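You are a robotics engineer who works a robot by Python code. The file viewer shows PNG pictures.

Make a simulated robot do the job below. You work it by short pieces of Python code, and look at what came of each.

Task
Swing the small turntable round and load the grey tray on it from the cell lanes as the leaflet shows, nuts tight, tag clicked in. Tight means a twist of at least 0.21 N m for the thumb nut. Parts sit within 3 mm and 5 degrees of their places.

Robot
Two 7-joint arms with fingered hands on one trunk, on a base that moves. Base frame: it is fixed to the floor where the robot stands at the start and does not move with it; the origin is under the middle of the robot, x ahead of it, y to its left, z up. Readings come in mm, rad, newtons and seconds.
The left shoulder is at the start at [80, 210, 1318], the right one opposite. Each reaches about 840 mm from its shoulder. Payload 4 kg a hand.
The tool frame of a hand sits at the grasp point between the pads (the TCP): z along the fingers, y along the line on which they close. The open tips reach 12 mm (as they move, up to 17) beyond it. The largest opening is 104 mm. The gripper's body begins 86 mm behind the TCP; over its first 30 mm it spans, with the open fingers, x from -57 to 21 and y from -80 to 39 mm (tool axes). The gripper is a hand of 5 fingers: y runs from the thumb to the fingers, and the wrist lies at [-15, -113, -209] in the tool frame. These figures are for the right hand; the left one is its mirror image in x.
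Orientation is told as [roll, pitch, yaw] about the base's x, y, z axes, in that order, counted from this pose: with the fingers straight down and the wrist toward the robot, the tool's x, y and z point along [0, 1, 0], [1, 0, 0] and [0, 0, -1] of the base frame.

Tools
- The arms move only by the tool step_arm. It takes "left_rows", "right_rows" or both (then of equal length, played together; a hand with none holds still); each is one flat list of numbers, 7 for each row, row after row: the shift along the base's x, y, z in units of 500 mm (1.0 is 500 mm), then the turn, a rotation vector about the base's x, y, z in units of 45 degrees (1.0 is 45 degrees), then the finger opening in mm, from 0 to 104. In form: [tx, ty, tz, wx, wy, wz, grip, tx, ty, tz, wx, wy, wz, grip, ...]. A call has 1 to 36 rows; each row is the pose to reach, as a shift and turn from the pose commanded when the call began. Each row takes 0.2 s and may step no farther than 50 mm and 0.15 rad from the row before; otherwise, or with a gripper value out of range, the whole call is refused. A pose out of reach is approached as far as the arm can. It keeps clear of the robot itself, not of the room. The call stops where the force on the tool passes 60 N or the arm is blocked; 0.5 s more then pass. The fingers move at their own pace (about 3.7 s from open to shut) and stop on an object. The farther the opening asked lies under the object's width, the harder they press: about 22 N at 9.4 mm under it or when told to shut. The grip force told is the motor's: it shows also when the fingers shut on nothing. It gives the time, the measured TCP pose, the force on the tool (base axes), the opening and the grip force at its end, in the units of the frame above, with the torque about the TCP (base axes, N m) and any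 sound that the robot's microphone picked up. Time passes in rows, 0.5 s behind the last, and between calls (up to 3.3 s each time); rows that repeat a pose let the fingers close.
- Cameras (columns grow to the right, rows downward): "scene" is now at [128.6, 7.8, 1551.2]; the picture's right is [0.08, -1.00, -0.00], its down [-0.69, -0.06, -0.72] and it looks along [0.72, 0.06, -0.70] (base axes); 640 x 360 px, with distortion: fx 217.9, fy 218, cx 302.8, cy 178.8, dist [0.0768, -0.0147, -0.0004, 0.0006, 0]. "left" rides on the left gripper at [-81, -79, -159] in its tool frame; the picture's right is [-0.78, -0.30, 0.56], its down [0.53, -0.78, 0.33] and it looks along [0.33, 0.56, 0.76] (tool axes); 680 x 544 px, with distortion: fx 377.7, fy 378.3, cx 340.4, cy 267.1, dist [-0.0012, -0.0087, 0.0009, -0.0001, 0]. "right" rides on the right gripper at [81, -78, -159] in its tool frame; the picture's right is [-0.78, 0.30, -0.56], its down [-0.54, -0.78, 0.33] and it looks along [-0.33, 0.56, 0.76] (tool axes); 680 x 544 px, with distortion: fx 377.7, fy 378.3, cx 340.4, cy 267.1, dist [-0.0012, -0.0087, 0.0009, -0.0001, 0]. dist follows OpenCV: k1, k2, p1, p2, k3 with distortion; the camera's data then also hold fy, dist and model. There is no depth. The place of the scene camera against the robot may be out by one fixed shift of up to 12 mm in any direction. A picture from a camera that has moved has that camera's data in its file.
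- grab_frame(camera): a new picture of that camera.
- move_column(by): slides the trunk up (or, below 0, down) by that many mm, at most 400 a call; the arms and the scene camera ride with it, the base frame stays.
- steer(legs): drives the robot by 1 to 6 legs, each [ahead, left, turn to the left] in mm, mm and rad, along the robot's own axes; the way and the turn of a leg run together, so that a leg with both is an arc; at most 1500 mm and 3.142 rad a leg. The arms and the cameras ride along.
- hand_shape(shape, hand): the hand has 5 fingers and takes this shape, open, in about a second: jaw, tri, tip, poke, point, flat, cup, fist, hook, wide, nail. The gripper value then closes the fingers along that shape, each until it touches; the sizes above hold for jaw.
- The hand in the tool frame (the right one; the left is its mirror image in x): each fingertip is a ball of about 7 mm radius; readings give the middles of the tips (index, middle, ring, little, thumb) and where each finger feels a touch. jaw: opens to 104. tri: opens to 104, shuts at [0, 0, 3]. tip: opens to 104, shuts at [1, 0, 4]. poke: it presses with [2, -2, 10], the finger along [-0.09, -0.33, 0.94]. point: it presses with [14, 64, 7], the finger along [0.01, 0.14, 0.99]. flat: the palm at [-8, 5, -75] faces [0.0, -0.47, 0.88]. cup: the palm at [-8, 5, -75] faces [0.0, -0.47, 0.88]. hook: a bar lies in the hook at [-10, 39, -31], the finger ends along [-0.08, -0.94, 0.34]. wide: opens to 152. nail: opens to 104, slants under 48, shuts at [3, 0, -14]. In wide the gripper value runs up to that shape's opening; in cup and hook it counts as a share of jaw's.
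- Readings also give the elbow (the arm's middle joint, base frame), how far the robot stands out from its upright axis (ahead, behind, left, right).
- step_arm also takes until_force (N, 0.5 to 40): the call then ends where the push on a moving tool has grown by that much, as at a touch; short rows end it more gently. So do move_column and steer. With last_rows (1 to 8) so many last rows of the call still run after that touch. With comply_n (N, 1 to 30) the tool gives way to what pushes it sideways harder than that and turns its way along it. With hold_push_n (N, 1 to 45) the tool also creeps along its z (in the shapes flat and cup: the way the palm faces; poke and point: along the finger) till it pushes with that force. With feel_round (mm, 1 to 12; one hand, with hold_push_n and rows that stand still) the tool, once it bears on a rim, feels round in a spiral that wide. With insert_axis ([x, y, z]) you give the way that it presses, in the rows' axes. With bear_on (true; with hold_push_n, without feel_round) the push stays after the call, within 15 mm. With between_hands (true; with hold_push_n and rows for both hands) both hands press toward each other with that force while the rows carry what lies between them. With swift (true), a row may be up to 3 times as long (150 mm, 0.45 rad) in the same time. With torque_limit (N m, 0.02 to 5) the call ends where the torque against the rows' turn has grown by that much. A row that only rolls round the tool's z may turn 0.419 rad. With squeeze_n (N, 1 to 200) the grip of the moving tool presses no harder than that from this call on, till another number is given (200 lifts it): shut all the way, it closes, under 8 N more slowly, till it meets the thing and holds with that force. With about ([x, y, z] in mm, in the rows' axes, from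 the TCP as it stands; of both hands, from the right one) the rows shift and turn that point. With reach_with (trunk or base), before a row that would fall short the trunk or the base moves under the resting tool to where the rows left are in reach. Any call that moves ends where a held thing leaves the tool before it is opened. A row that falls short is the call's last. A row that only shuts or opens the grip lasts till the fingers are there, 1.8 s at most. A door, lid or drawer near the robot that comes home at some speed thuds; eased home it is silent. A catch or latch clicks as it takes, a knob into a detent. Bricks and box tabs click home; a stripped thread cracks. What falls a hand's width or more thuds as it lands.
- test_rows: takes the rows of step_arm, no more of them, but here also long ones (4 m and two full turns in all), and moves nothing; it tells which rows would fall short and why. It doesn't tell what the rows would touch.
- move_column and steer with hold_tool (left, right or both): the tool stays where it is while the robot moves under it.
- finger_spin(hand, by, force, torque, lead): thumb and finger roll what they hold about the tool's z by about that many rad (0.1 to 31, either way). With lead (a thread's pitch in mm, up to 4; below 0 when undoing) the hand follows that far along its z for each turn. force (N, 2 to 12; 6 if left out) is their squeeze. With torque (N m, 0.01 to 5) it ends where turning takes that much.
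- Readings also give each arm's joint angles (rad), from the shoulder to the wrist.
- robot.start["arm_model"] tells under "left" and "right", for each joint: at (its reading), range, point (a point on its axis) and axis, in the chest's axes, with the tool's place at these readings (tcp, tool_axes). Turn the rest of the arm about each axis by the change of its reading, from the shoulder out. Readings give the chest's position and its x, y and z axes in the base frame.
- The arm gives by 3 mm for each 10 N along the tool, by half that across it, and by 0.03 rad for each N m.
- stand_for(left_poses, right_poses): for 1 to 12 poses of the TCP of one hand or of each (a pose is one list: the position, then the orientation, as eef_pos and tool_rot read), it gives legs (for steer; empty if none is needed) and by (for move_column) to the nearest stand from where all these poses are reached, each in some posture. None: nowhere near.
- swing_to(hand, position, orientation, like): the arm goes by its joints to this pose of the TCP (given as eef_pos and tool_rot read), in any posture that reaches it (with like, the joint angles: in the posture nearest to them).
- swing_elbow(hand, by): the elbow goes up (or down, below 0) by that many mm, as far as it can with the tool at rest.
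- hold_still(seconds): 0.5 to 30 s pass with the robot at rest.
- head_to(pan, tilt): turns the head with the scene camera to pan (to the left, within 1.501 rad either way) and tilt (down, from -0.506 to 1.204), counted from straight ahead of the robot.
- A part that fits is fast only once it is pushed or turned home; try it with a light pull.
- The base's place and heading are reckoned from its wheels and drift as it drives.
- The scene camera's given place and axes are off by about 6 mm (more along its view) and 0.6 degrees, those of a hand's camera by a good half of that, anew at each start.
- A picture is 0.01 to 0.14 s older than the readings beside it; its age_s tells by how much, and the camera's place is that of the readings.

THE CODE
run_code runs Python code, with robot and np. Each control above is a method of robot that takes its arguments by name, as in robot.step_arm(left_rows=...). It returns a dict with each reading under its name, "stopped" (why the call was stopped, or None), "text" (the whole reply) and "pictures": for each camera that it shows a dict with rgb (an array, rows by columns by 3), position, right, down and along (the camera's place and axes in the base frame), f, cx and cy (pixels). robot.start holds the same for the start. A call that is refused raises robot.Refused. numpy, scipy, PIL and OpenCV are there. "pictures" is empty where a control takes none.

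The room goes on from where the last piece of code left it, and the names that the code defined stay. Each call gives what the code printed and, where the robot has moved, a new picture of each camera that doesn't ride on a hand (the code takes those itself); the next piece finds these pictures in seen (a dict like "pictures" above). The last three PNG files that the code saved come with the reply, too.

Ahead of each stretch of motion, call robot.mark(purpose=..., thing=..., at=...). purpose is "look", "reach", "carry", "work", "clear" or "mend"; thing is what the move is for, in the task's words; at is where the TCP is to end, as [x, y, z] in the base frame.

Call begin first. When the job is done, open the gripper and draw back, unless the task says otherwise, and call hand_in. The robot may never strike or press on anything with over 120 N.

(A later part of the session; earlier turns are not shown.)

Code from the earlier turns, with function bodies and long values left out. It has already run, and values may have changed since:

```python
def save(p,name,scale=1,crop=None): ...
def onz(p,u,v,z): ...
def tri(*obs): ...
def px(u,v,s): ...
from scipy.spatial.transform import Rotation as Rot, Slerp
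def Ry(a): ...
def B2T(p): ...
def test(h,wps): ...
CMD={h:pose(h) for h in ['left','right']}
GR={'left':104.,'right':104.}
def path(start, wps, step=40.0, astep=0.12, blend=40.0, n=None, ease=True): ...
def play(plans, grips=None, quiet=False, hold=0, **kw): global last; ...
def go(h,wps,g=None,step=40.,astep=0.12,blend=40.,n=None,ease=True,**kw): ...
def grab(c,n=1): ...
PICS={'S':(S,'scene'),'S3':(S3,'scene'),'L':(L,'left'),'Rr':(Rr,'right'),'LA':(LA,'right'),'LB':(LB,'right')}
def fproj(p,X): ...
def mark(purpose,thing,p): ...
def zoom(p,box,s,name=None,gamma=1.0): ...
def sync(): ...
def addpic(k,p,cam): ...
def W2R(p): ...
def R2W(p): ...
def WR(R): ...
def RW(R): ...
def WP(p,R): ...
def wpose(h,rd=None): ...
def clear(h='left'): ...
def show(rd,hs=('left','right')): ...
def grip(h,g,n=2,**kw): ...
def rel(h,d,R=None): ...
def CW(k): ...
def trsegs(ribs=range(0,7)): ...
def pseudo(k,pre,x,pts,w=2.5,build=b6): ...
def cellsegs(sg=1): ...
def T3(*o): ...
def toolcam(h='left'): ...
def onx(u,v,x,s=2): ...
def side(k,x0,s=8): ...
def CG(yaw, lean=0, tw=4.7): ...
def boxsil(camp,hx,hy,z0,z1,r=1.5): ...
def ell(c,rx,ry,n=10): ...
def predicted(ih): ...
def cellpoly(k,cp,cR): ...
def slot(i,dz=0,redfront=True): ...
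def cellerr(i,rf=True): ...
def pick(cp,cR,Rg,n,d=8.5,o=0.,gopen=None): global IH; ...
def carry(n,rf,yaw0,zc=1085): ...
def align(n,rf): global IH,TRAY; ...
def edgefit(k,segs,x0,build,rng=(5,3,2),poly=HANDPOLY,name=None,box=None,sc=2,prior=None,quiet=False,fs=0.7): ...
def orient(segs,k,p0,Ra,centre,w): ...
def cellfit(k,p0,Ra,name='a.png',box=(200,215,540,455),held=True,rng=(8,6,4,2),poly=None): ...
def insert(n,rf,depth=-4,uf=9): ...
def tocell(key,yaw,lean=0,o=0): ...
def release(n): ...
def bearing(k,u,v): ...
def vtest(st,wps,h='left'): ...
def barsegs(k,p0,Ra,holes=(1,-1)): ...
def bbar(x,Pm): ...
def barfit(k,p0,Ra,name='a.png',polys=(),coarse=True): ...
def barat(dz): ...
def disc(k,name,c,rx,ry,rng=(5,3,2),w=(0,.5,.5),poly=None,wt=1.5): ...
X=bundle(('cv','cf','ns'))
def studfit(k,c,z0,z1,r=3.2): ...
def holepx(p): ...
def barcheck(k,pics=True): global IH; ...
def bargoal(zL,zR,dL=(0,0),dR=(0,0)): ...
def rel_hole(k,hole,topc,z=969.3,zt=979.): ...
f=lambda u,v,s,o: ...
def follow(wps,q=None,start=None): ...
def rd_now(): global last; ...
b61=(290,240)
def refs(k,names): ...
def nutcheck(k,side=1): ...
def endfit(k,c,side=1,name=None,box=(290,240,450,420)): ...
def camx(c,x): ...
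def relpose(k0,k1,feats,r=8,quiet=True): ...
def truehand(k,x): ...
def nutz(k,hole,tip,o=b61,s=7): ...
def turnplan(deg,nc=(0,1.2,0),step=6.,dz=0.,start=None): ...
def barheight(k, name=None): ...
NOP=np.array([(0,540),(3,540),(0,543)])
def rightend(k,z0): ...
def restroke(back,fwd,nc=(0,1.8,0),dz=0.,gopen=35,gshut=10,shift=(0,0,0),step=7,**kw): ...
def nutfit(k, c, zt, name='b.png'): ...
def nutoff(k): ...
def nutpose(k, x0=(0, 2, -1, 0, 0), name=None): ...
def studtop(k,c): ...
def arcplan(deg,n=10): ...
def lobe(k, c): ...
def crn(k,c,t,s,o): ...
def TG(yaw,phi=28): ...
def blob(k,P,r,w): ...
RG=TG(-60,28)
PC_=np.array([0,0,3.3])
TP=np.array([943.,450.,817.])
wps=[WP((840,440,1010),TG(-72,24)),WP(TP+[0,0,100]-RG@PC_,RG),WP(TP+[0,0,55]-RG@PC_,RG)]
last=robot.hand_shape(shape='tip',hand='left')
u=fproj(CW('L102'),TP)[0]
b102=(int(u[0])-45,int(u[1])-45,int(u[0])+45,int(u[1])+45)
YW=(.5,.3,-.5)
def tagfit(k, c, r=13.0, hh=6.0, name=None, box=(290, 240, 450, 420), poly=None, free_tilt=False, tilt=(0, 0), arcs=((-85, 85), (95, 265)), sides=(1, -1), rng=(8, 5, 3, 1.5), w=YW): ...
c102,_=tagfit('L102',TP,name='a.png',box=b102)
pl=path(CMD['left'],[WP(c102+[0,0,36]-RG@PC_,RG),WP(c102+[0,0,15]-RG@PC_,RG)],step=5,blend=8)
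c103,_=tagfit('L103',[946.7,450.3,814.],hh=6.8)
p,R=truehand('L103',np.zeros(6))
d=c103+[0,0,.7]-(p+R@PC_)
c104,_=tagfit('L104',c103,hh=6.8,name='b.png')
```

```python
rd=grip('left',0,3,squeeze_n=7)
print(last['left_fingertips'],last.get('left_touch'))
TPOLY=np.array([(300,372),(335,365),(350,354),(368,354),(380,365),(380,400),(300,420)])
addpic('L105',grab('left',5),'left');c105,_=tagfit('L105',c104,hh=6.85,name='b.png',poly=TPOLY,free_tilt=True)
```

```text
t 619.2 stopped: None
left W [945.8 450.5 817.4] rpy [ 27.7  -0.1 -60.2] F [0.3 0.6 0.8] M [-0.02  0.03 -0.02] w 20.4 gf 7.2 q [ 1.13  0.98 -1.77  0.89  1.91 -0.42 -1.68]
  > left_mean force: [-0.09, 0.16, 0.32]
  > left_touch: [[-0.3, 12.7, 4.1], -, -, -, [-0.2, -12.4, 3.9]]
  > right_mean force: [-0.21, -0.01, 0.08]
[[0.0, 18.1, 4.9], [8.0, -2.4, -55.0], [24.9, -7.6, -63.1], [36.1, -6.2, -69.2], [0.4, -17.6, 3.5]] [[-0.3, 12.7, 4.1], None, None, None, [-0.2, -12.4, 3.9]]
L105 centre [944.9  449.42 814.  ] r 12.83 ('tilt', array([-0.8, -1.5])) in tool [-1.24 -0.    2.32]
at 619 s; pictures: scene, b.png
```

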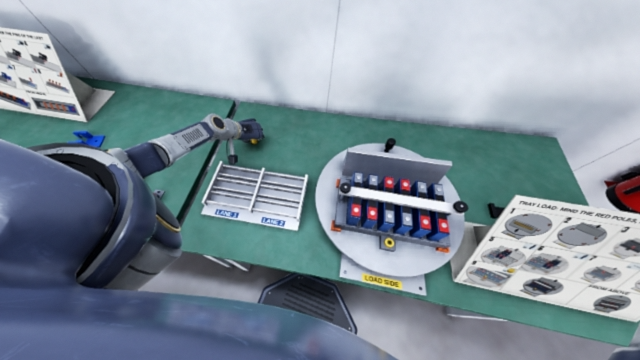

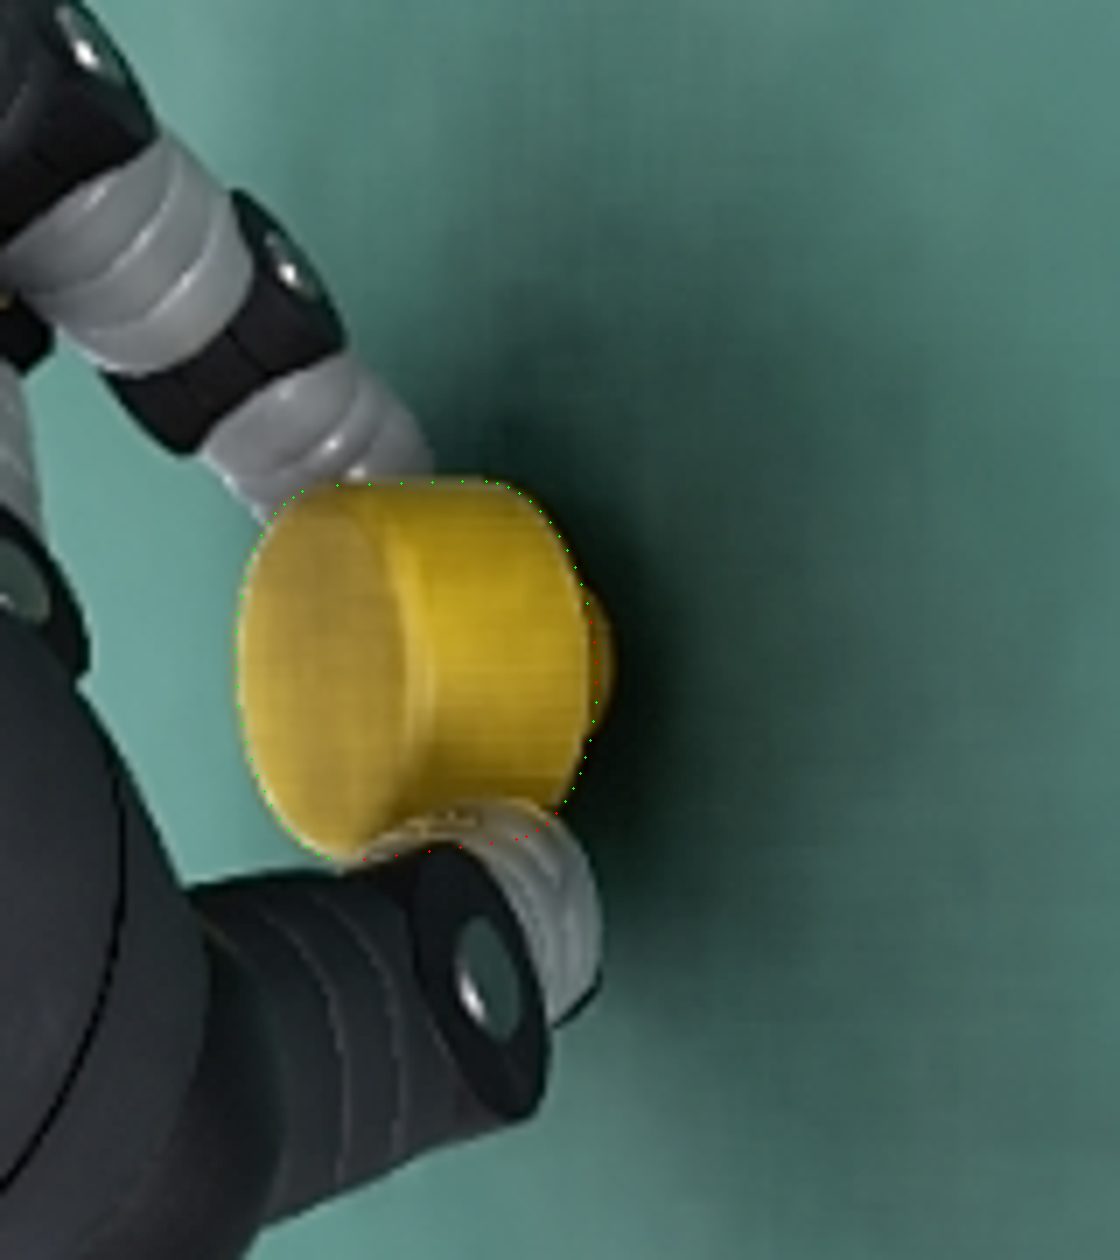

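```python
sync();hp,hR=wpose('left');TT=np.array([-.5,.6,3.8]);TAX=hR.T@np.array([0,0,-1.])
RS=TG(-80,28);SE=np.array([596.2,-58.5,885.2]);H=lambda P,R:WP(np.array(P,float)-R@TT,R)
wps=[WP(hp+[-3,-2,70],hR),H((740,300,1000),TG(-68)),H((588,60,1010),TG(-77)),H((590,-58.5,990),RS),H((594,-58.5,935),RS)]
print(test('left',wps+[H((596,-58.5,892),RS)]).split('\n')[0],follow(wps+[H((596,-58.5,892),RS)],q=np.array(last['left_joint angles'])))
mark('carry','tag',W2R((595,-58.5,896)))
rd=go('left',wps,step=36,blend=30,squeeze_n=10);clear()
addpic('L106',grab('left',5),'left');save(PICS['L106'][0],'l.png',2);zoom(PICS['L106'][0],(290,240,450,420),7,'b.png',.9);
```

```text
every row is in reach (array([ 1.033, -0.266, -1.995,  1.622, -0.484, -0.973, -0.389]), np.float64(0.19), np.float64(0.001))
t 625.2 stopped: None
left W [592.4 -56.4 937.7] rpy [ 28.2   0.2 -79.6] F [-0.6 -0.3 -0.8] M [-0.04  0.02  0.  ] w 20.3 gf 9.8 q [-0.16  0.4  -1.29  1.74 -0.2  -1.32  0.15]
  > left_touch: [[0.3, 13.7, 4.5], -, -, -, [0.3, -12.2, 3.6]]
elbowW [ 531.  320. 1036.] wristW [ 484.   39. 1132.] leaflet gap [593. 366. 306.]
at 625 s; pictures: scene, l.png, b.png
```

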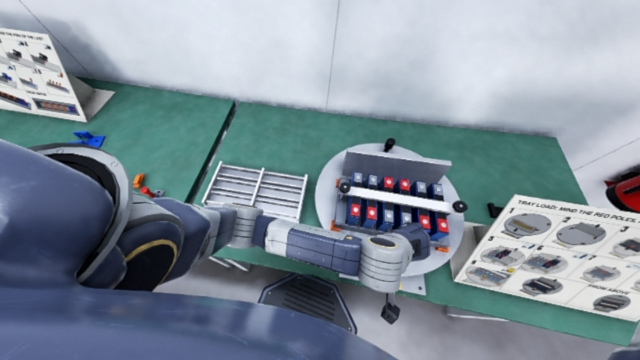

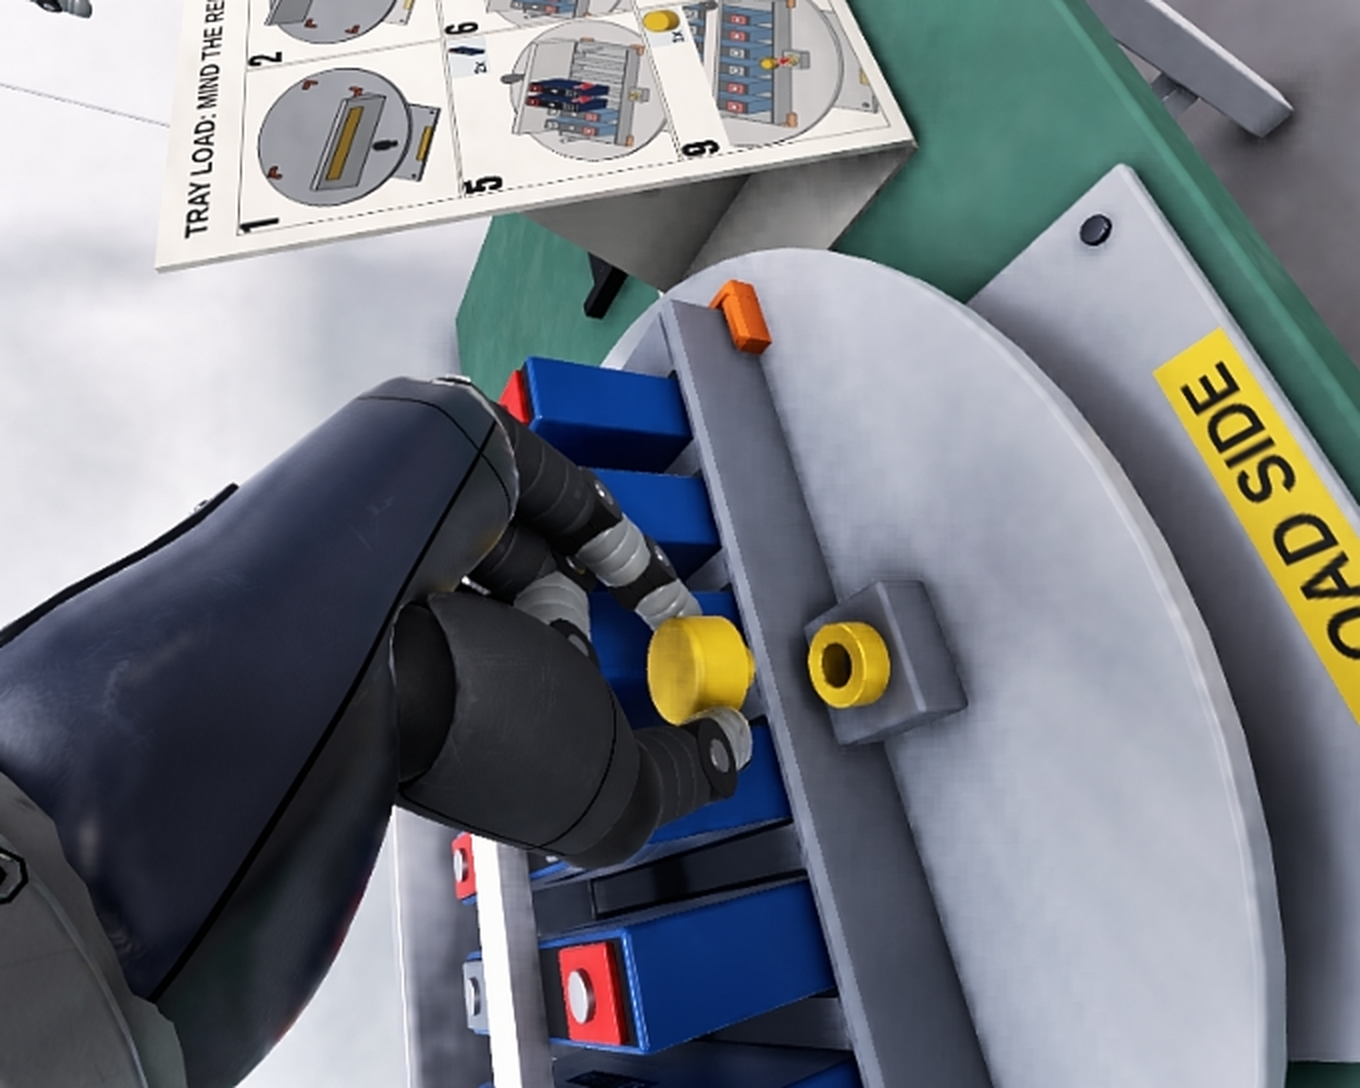

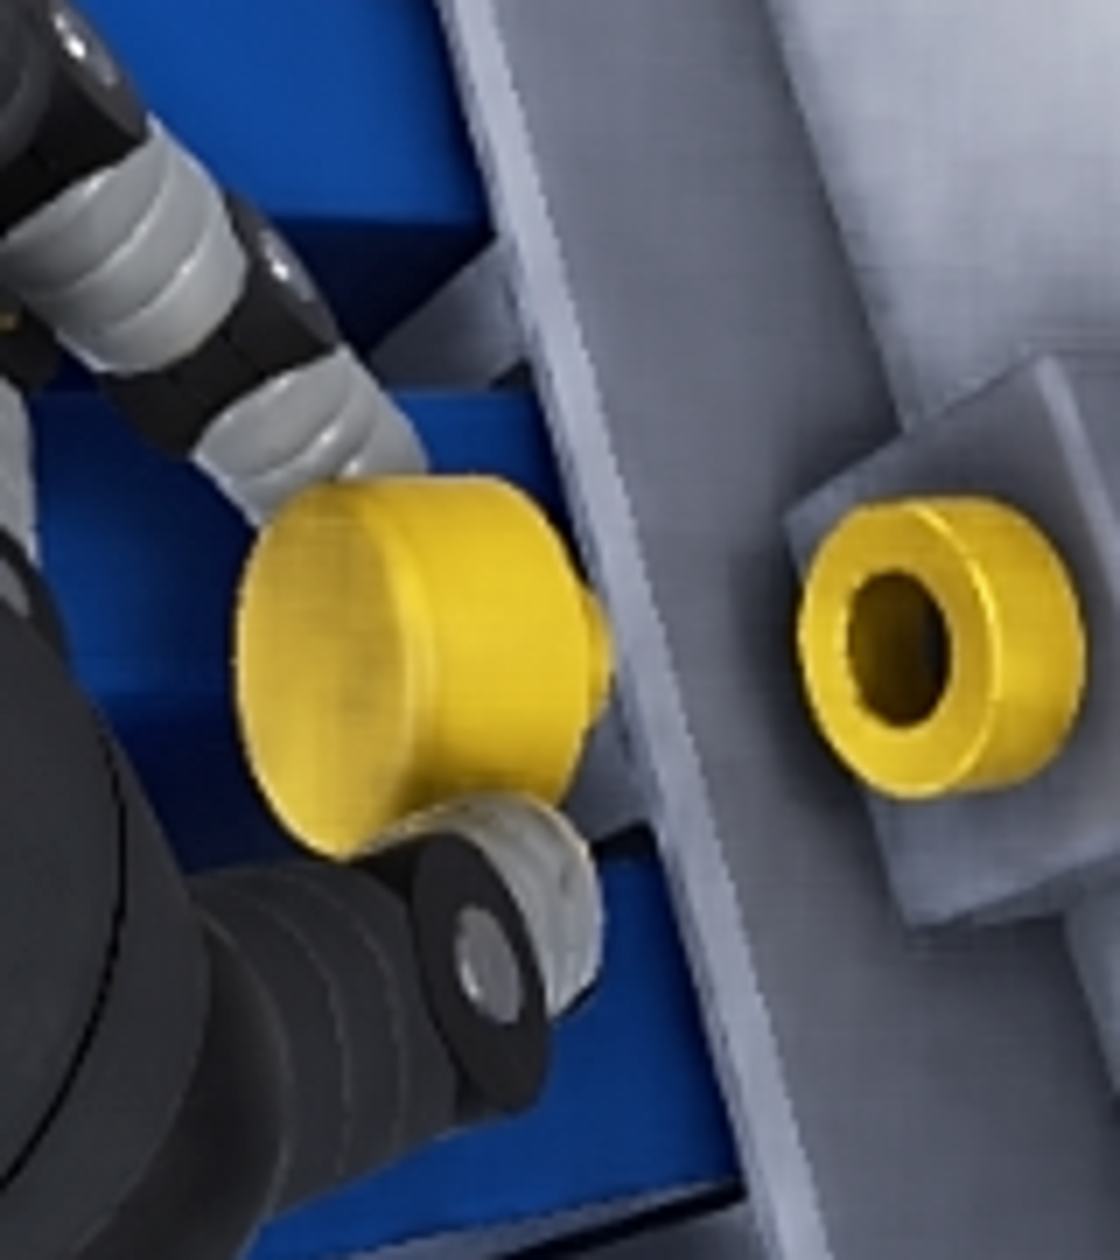

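```python
def ringfit(k,c,z,name=None,poly=NOP):
    x=disc(k,None,np.r_[c,z],6.2,6.2,rng=(7,4,2,1.5),w=(-.5,-.5,0),poly=poly);c2=np.r_[c+x[:2],z];print(k,'hole',c2.round(2),'r',(6.2*x[2]).round(2),end=' | ')
    cc,_=tagfit(k,c2-[0,0,4.8],r=12,hh=4.5,name=name,rng=(4,3,1.5),w=(.3,.1,-.6),poly=poly);return c2
for z in (885.2,882):
  for k in ('L70','L74','L96','L97','L100','L106'):
    c=onz(CW(k),*fproj(CW(k),np.array([596.8,-58.5,885.2]))[0],z) if k!='L106' else onz(CW(k),*f(897,648,7,b61),z)
    ringfit(k,c[:2],z,name='a.png' if k=='L106' else None)
for k in ('L70','L74','L96','L97','L100','L106'):
    print(k,[(n,disc(k,None,B2T(X[n]),5.7,5.7,rng=(8,5,3,2),poly=NOP).round(2)) for n in (('cf2',) if k=='L106' else ('cf2','cf3'))])
print(B2T(X['scrR']),onz(CW('L106'),*px(1093,230,2),B2T(X['scrR'])[2]))
```

```text
L70 hole [597.39 -59.52 885.2 ] r 6.15 | L70 centre [597.91 -59.94 880.4 ] r 11.55 ('hh', np.float64(4.39)) in tool [-30.99 181.96  97.72]
L74 hole [597.01 -59.18 885.2 ] r 6.18 | L74 centre [597.16 -59.45 880.4 ] r 11.47 ('hh', np.float64(4.57)) in tool [-52.41 171.24  96.83]
L96 hole [597.09 -58.62 885.2 ] r 6.23 | L96 centre [597.4  -58.85 880.4 ] r 11.61 ('hh', np.float64(4.31)) in tool [-38.06 173.18 116.08]
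L97 hole [596.31 -58.04 885.2 ] r 6.12 | L97 centre [596.48 -58.29 880.4 ] r 11.37 ('hh', np.float64(4.59)) in tool [-37.88 174.72  97.24]
L100 hole [595.63 -59.34 885.2 ] r 6.14 | L100 centre [596.   -59.72 880.4 ] r 11.6 ('hh', np.float64(4.35)) in tool [-116.57  201.48  151.69]
L106 hole [596.54 -57.52 885.2 ] r 6.26 | L106 centre [596.94 -57.55 880.4 ] r 11.03 ('hh', np.float64(6.63)) in tool [-22.48   1.41  53.59]
L70 hole [596.8  -62.84 882.  ] r 6.19 | L70 centre [597.34 -63.19 877.2 ] r 11.71 ('hh', np.float64(4.43)) in tool [-30.37 185.22 100.91]
L74 hole [596.35 -62.36 882.  ] r 6.25 | L74 centre [596.53 -62.59 877.2 ] r 11.62 ('hh', np.float64(4.62)) in tool [-52.06 174.41 100.05]
L96 hole [596.39 -61.61 882.  ] r 6.28 | L96 centre [596.7  -61.78 877.2 ] r 11.74 ('hh', np.float64(4.37)) in tool [-37.58 176.14 119.28]
L97 hole [595.55 -61.26 882.  ] r 6.18 | L97 centre [595.74 -61.44 877.2 ] r 11.54 ('hh', np.float64(4.65)) in tool [-37.35 177.9  100.45]
L100 hole [594.98 -62.16 882.  ] r 6.18 | L100 centre [595.37 -62.51 877.2 ] r 11.72 ('hh', np.float64(4.38)) in tool [-116.95  204.36  154.85]
L106 hole [599.89 -58.55 882.  ] r 6.38 | L106 centre [600.2  -58.56 877.2 ] r 11.25 ('hh', np.float64(6.78)) in tool [-21.32   3.    57.83]
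L70 [('cf2', array([1.35, 1.98, 1.02])), ('cf3', array([0.73, 0.2 , 1.02]))]
L74 [('cf2', array([0.82, 2.46, 1.02])), ('cf3', array([0.73, 1.17, 0.97]))]
L96 [('cf2', array([1.02, 2.5 , 1.01])), ('cf3', array([0.63, 1.95, 0.95]))]
L97 [('cf2', array([0.59, 3.24, 1.02])), ('cf3', array([0.4 , 1.88, 1.01]))]
L100 [('cf2', array([-0.42,  1.52,  1.02])), ('cf3', array([-0.68,  0.55,  0.98]))]
L106 [('cf2', array([-3.22,  1.33,  1.01]))]
[ 506.681 -163.344  809.085] [ 507.074 -162.537  809.085]
at 625 s; pictures: a.png
```

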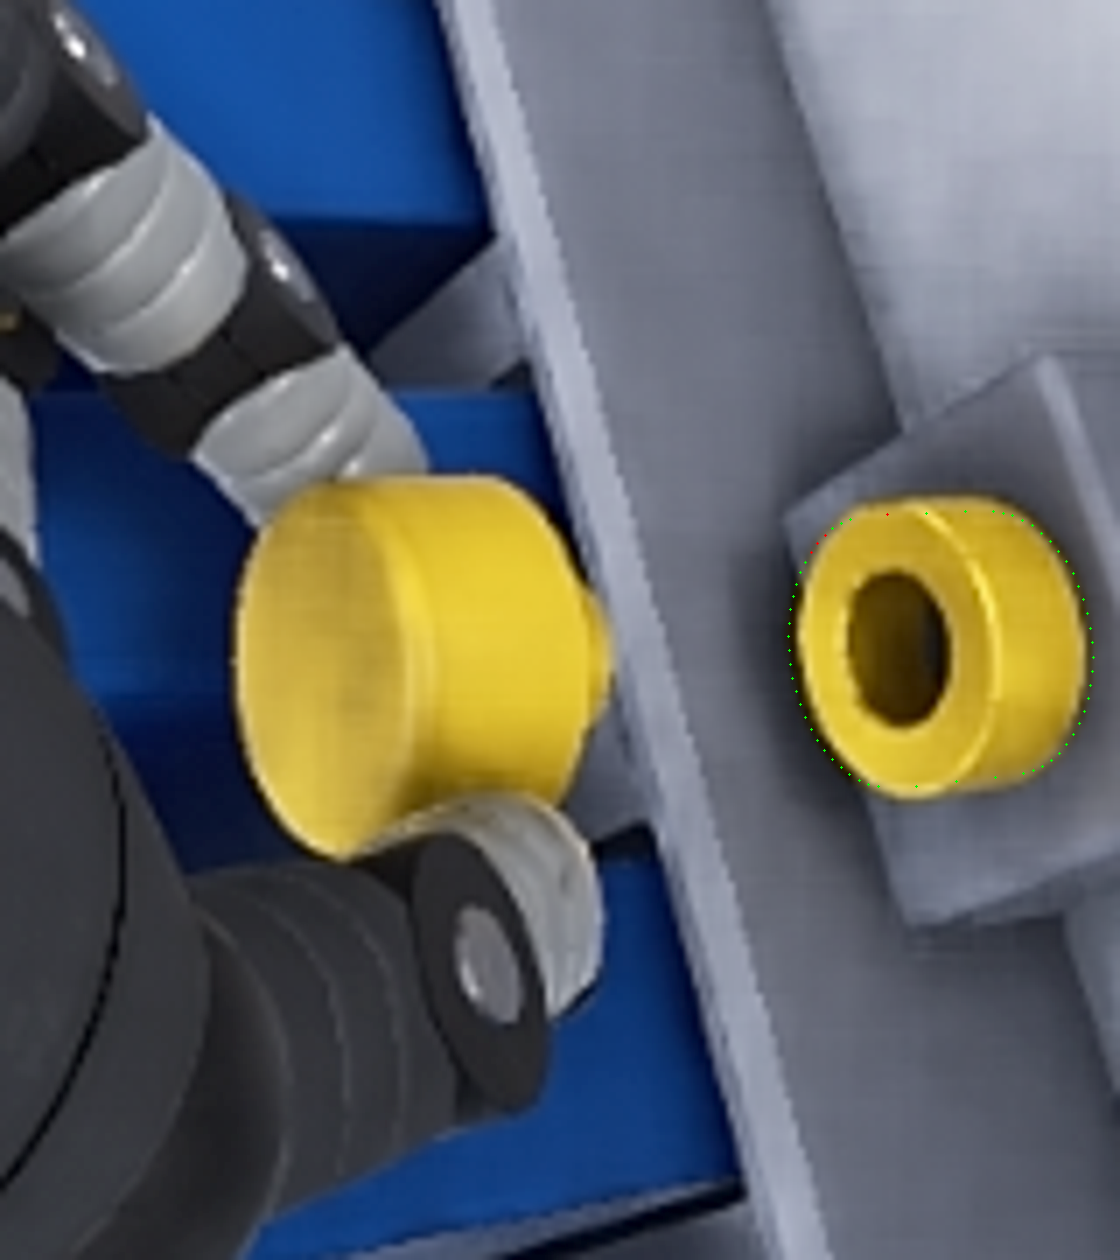

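```python
SE=np.array([596.4,-57.5,885.2])
TPOLY=np.array([(300,372),(333,364),(348,352),(368,351),(382,365),(382,400),(300,420)])
def tagpose(k,name=None,poly=None):
    p,R=truehand(k,np.zeros(6));c,x=tagfit(k,p+R@TT,hh=6.85,name=name,poly=poly or TPOLY,free_tilt=True,rng=(4,2.5,1.5),w=(.3,.1,-.6),arcs=((-85,85),(95,265)));return p,R,c,x
p,R,c,x=tagpose('L106','a.png');print(p,wpose('left')[0],R2W(CMD['left'][0]))
d=SE+[0,0,17.5]-c;print(d)
rd=go('left',[rel('left',d*[1,1,.5]),rel('left',d)],step=5,blend=5,until_force=4)
addpic('L107',grab('left',5),'left');p,R,c,x=tagpose('L107','b.png');print(last.get('left_touch'))
```

```text
L106 centre [593.06 -57.63 934.67] r 13.22 ('tilt', array([-0.2, -5.2])) in tool [-0.3   0.66  3.91]
[591.395 -57.277 938.259] [592.381 -56.357 937.7  ] [592.574 -58.142 938.59 ]
[  3.339   0.134 -31.969]
t 627.4 stopped: None
left W [595.7 -58.  906.7] rpy [ 28.2   0.1 -79.6] F [ 0.5 -0.4 -0.7] M [-0.02  0.02 -0.04] w 19.3 gf 9.7 q [-0.1   0.36 -1.34  1.66 -0.24 -1.21  0.17]
  > left_touch: [[-1.2, 12.9, 3.5], -, -, -, [0.5, -12.9, 3.5]]
L107 centre [596.02 -58.01 902.81] r 13.0 ('tilt', array([ 0.9, -5.7])) in tool [-0.31  0.67  3.9 ]
[[-1.2, 12.9, 3.5], None, None, None, [0.5, -12.9, 3.5]]
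at 627 s; pictures: scene, a.png, b.png
```

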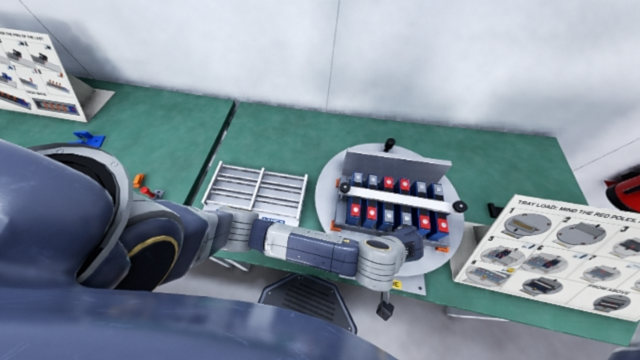

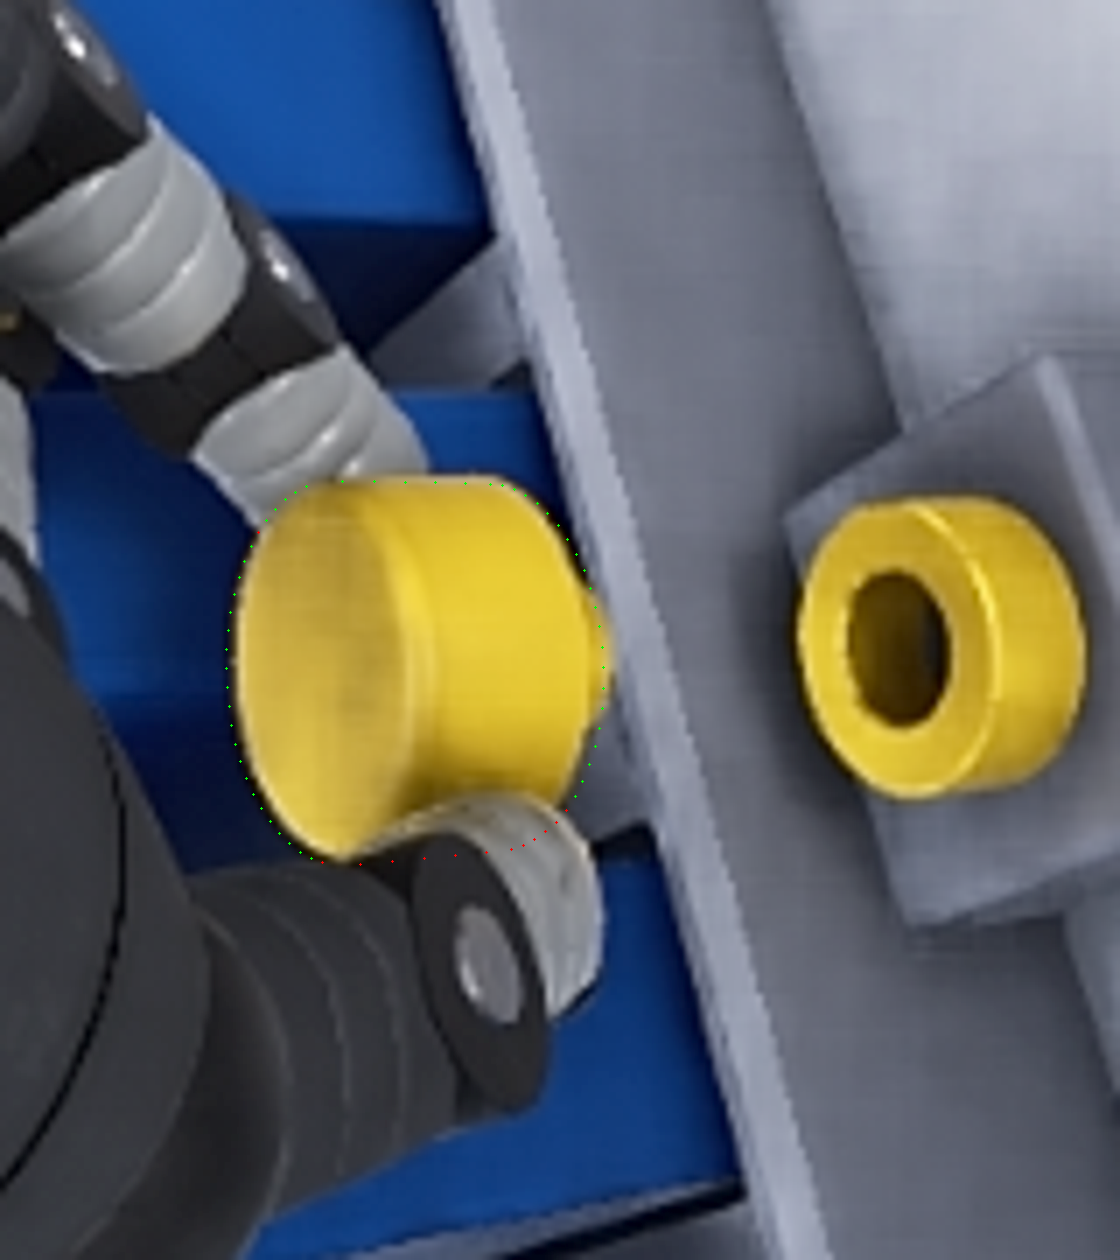

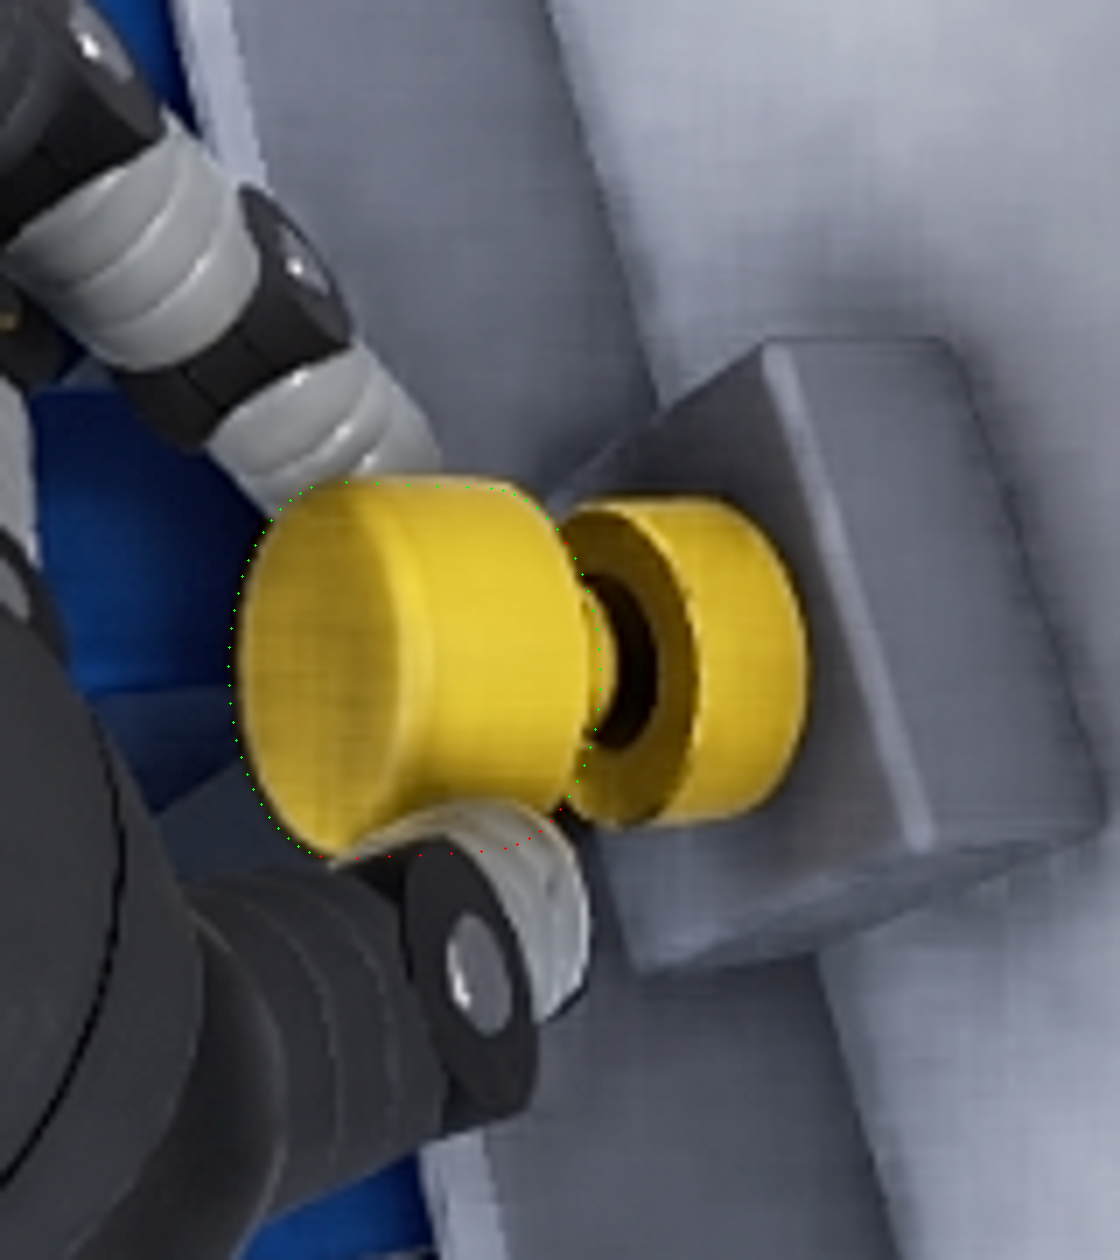

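```python
def about(dW,degb=0.,start=None):
    p0,Ra=start or CMD['left'];c=p0+Ra@TT;R=WR(Ry(np.radians(degb))@RW(Ra));return (c+WR(np.array(dW,float))-R@TT,R)
pl=[about((.2,0,-.8),-1.1),about((.4,0,-1.8),-2.2)]+[about((.4,0,-z),-2.2) for z in np.arange(2.8,11,1)]
rd=play({'left':pl},until_force=3)
addpic('L108',grab('left',5),'left');p,R=truehand('L108',np.zeros(6));print(p+R@TT);zoom(PICS['L108'][0],(290,240,450,420),7,'b.png',.9);
```

```text
t 629.9 stopped: None
left W [596.2 -58.2 896.3] rpy [ 30.1  -0.3 -79.6] F [1.3 1.5 1.6] M [ 0.03 -0.   -0.02] w 20.4 gf 10.3 q [-0.1   0.34 -1.36  1.62 -0.31 -1.18  0.19]
  > left_touch: [[0.0, 12.8, 4.4], -, -, -, [0.2, -13.3, 2.7]]
[598.05  -59.725 892.493]
at 630 s; pictures: scene, b.png
```

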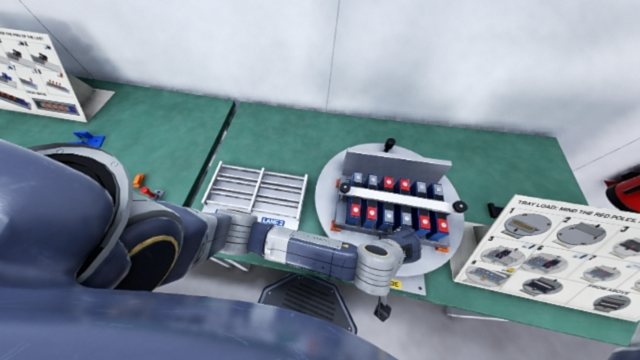

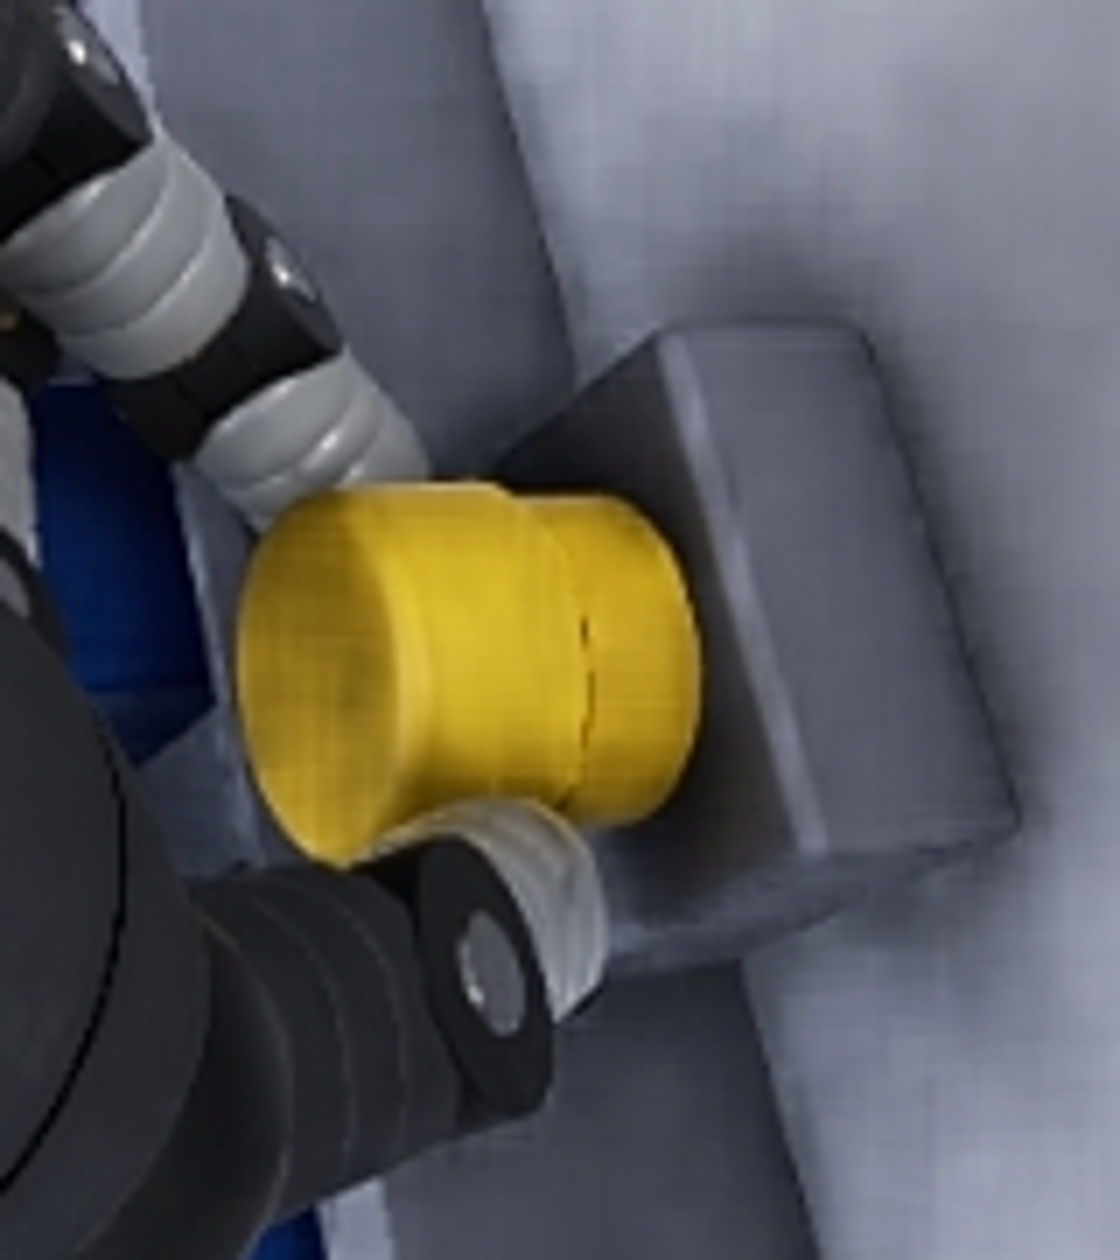

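```python
mark('work','tag',CMD['left'][0]-[0,0,3])
pl=[about((.2,.4,0))]*2+[about((.2,.4,-z)) for z in np.arange(.8,8.1,.8)]
rd=play({'left':pl},until_force=14,squeeze_n=20)
print(last['left_fingertips'])
addpic('L109',grab('left',5),'left');p,R=truehand('L109',np.zeros(6));print(p+R@TT);zoom(PICS['L109'][0],(290,240,450,420),7,'b.png',.9);
```

```text
t 632.9 stopped: stopped in row 12 (left hand): the force on the tool changed by as much as was asked; the commanded pose now lies on the row's line, as far along as the tool got
left W [596.4 -57.8 893. ] rpy [ 30.5  -0.3 -80. ] F [ 0.3 -0.7 -1.5] M [ 0.01  0.03 -0.08] w 19.4 gf 20.0 q [-0.08  0.33 -1.36  1.62 -0.32 -1.16  0.18]
  > left_touch: [[0.2, 13.0, 3.7], -, -, -, [1.8, -13.0, 2.2]]
  > heard: snap
  > stopped in row 12 (left hand): the force on the tool changed by as much as was asked; the commanded pose now lies on the row's line, as far along as the tool got
[[-0.8, 16.2, 3.6], [8.5, -0.8, -58.5], [25.2, -4.2, -64.7], [36.7, -6.7, -71.2], [2.4, -16.9, 1.9]]
[597.859 -58.932 889.468]
at 633 s; pictures: scene, b.png
```

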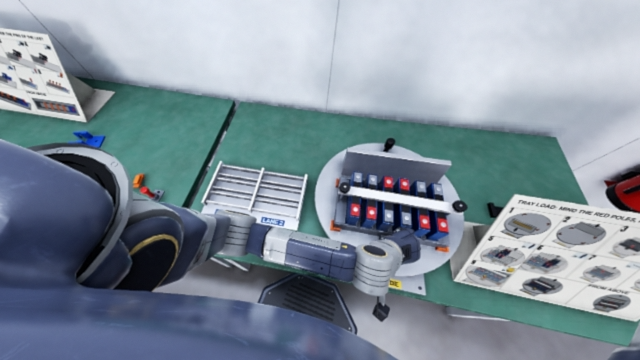

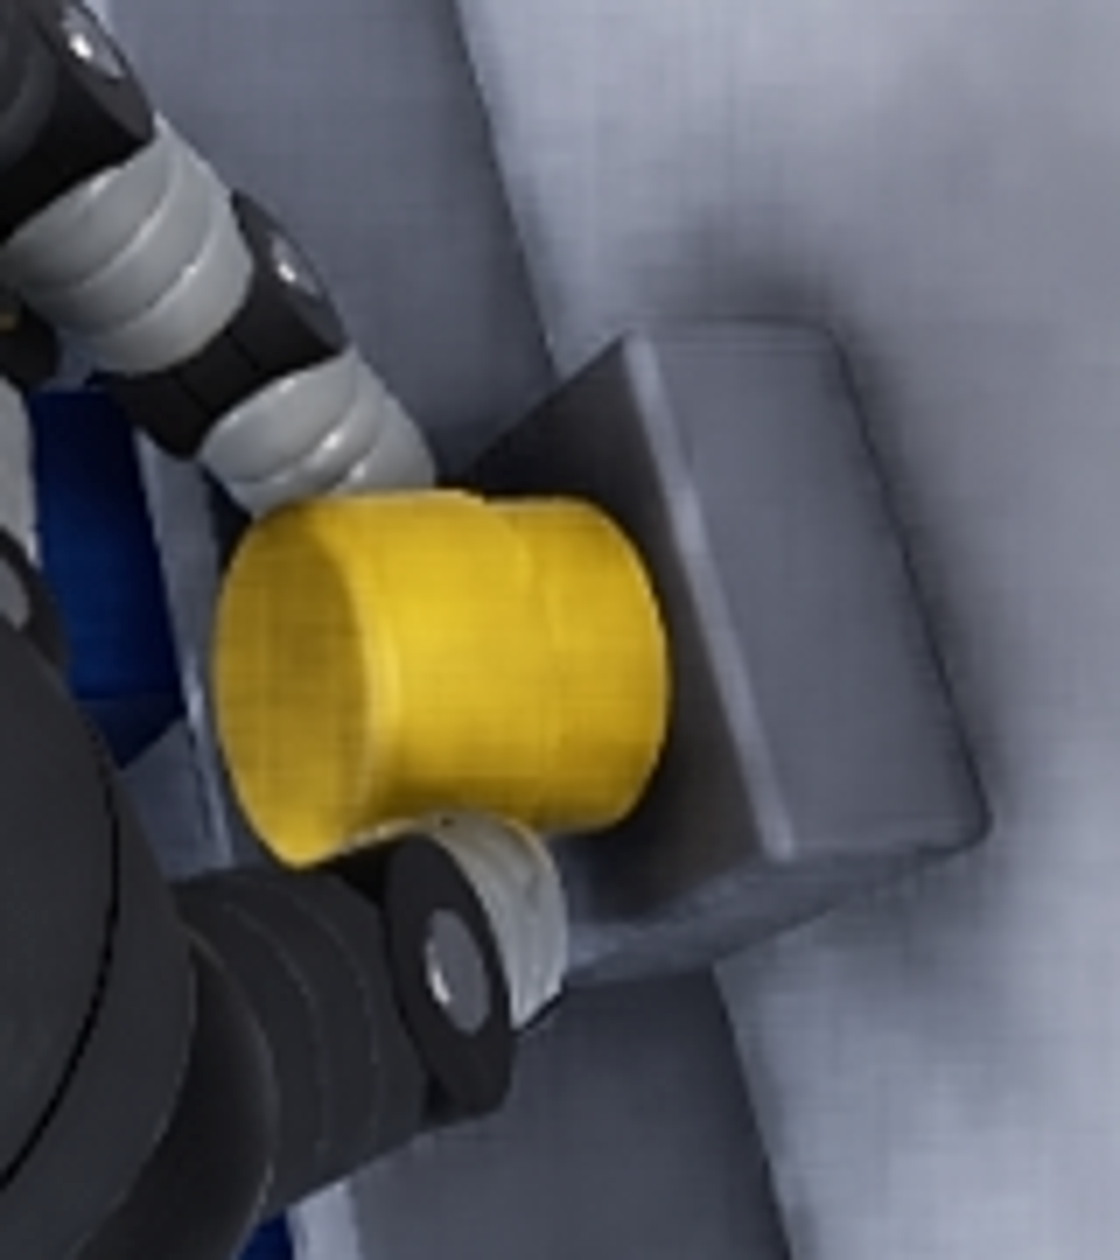

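```python
sync()
pl=[about((0,0,z)) for z in np.arange(.5,2.6,.5)]
rd=play({'left':pl},until_force=3.5,hold=3)
addpic('L110',grab('left',5),'left');p,R=truehand('L110',np.zeros(6));print(p+R@TT);zoom(PICS['L110'][0],(290,240,450,420),7,'b.png',.9);
```

```text
t 634.4 stopped: stopped in row 5 (left hand): the force on the tool changed by as much as was asked; the commanded pose now lies on the row's line, as far along as the tool got
left W [596.1 -57.7 894.7] rpy [ 30.3  -0.5 -79.7] F [ 0.5 -2.7 -0.4] M [-0.12  0.01  0.06] w 18.9 gf 20.0 q [-0.09  0.33 -1.36  1.62 -0.32 -1.16  0.18]
  > left_touch: [[-2.6, 13.0, 4.3], -, -, -, [2.7, -12.6, 3.8]]
  > stopped in row 5 (left hand): the force on the tool changed by as much as was asked; the commanded pose now lies on the row's line, as far along as the tool got
[598.559 -58.143 888.943]
at 634 s; pictures: scene, b.png
```

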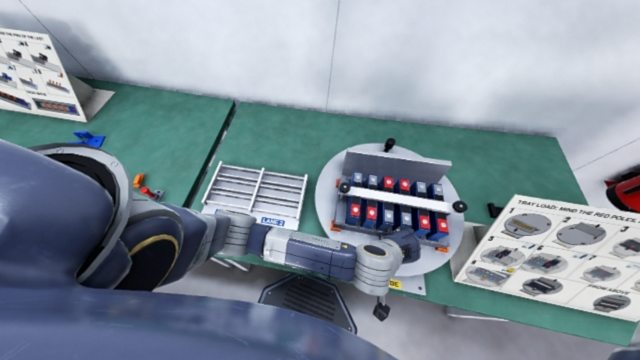

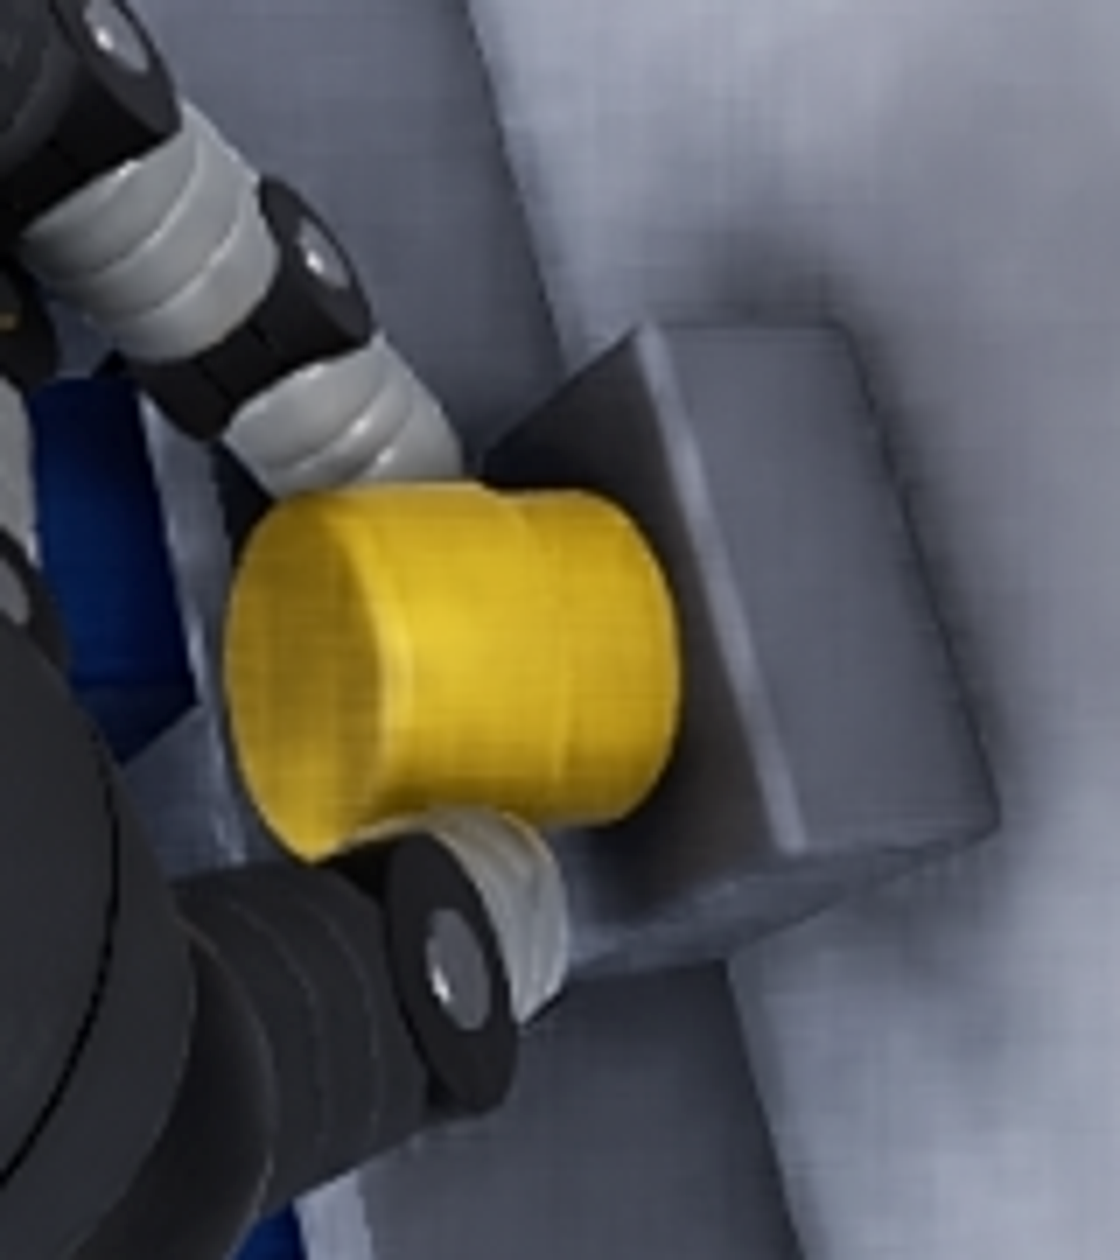

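```python
sync();hp,hR=wpose('left')
wps=[WP(hp+[-12,0,45],hR),WP((545,-10,1020),TG(-75,20)),WP((560,190,1090),TG(-55,5))]
print(test('left',wps).split('\n')[0])
mark('clear','tag',wps[-1][0])
rd=grip('left',40,1,squeeze_n=200)
addpic('L111',grab('left',5),'left');zoom(PICS['L111'][0],(290,240,450,420),7,'b.png',.9);
```

```text
left hand would fall short: row 3 (row 3: the arm would meet the robot's body; short by 74.0 mm and 0.157 rad; the last pose is in reach with the trunk moved by 100.0 mm; with reach_with the robot looks for a place from which the rows are in reach)
t 635.9 stopped: None
left W [595.2 -58.2 893.6] rpy [ 30.5  -0.3 -79.8] F [ 0.3  0.2 -0.2] M [0.01 0.03 0.03] w 39.9 gf 0.0 q [-0.09  0.33 -1.36  1.62 -0.32 -1.16  0.18]
  > left_mean force: [0.28, -0.09, 0.32]
  > right_mean force: [0.14, -0.08, -0.1]
at 636 s; pictures: scene, b.png
```

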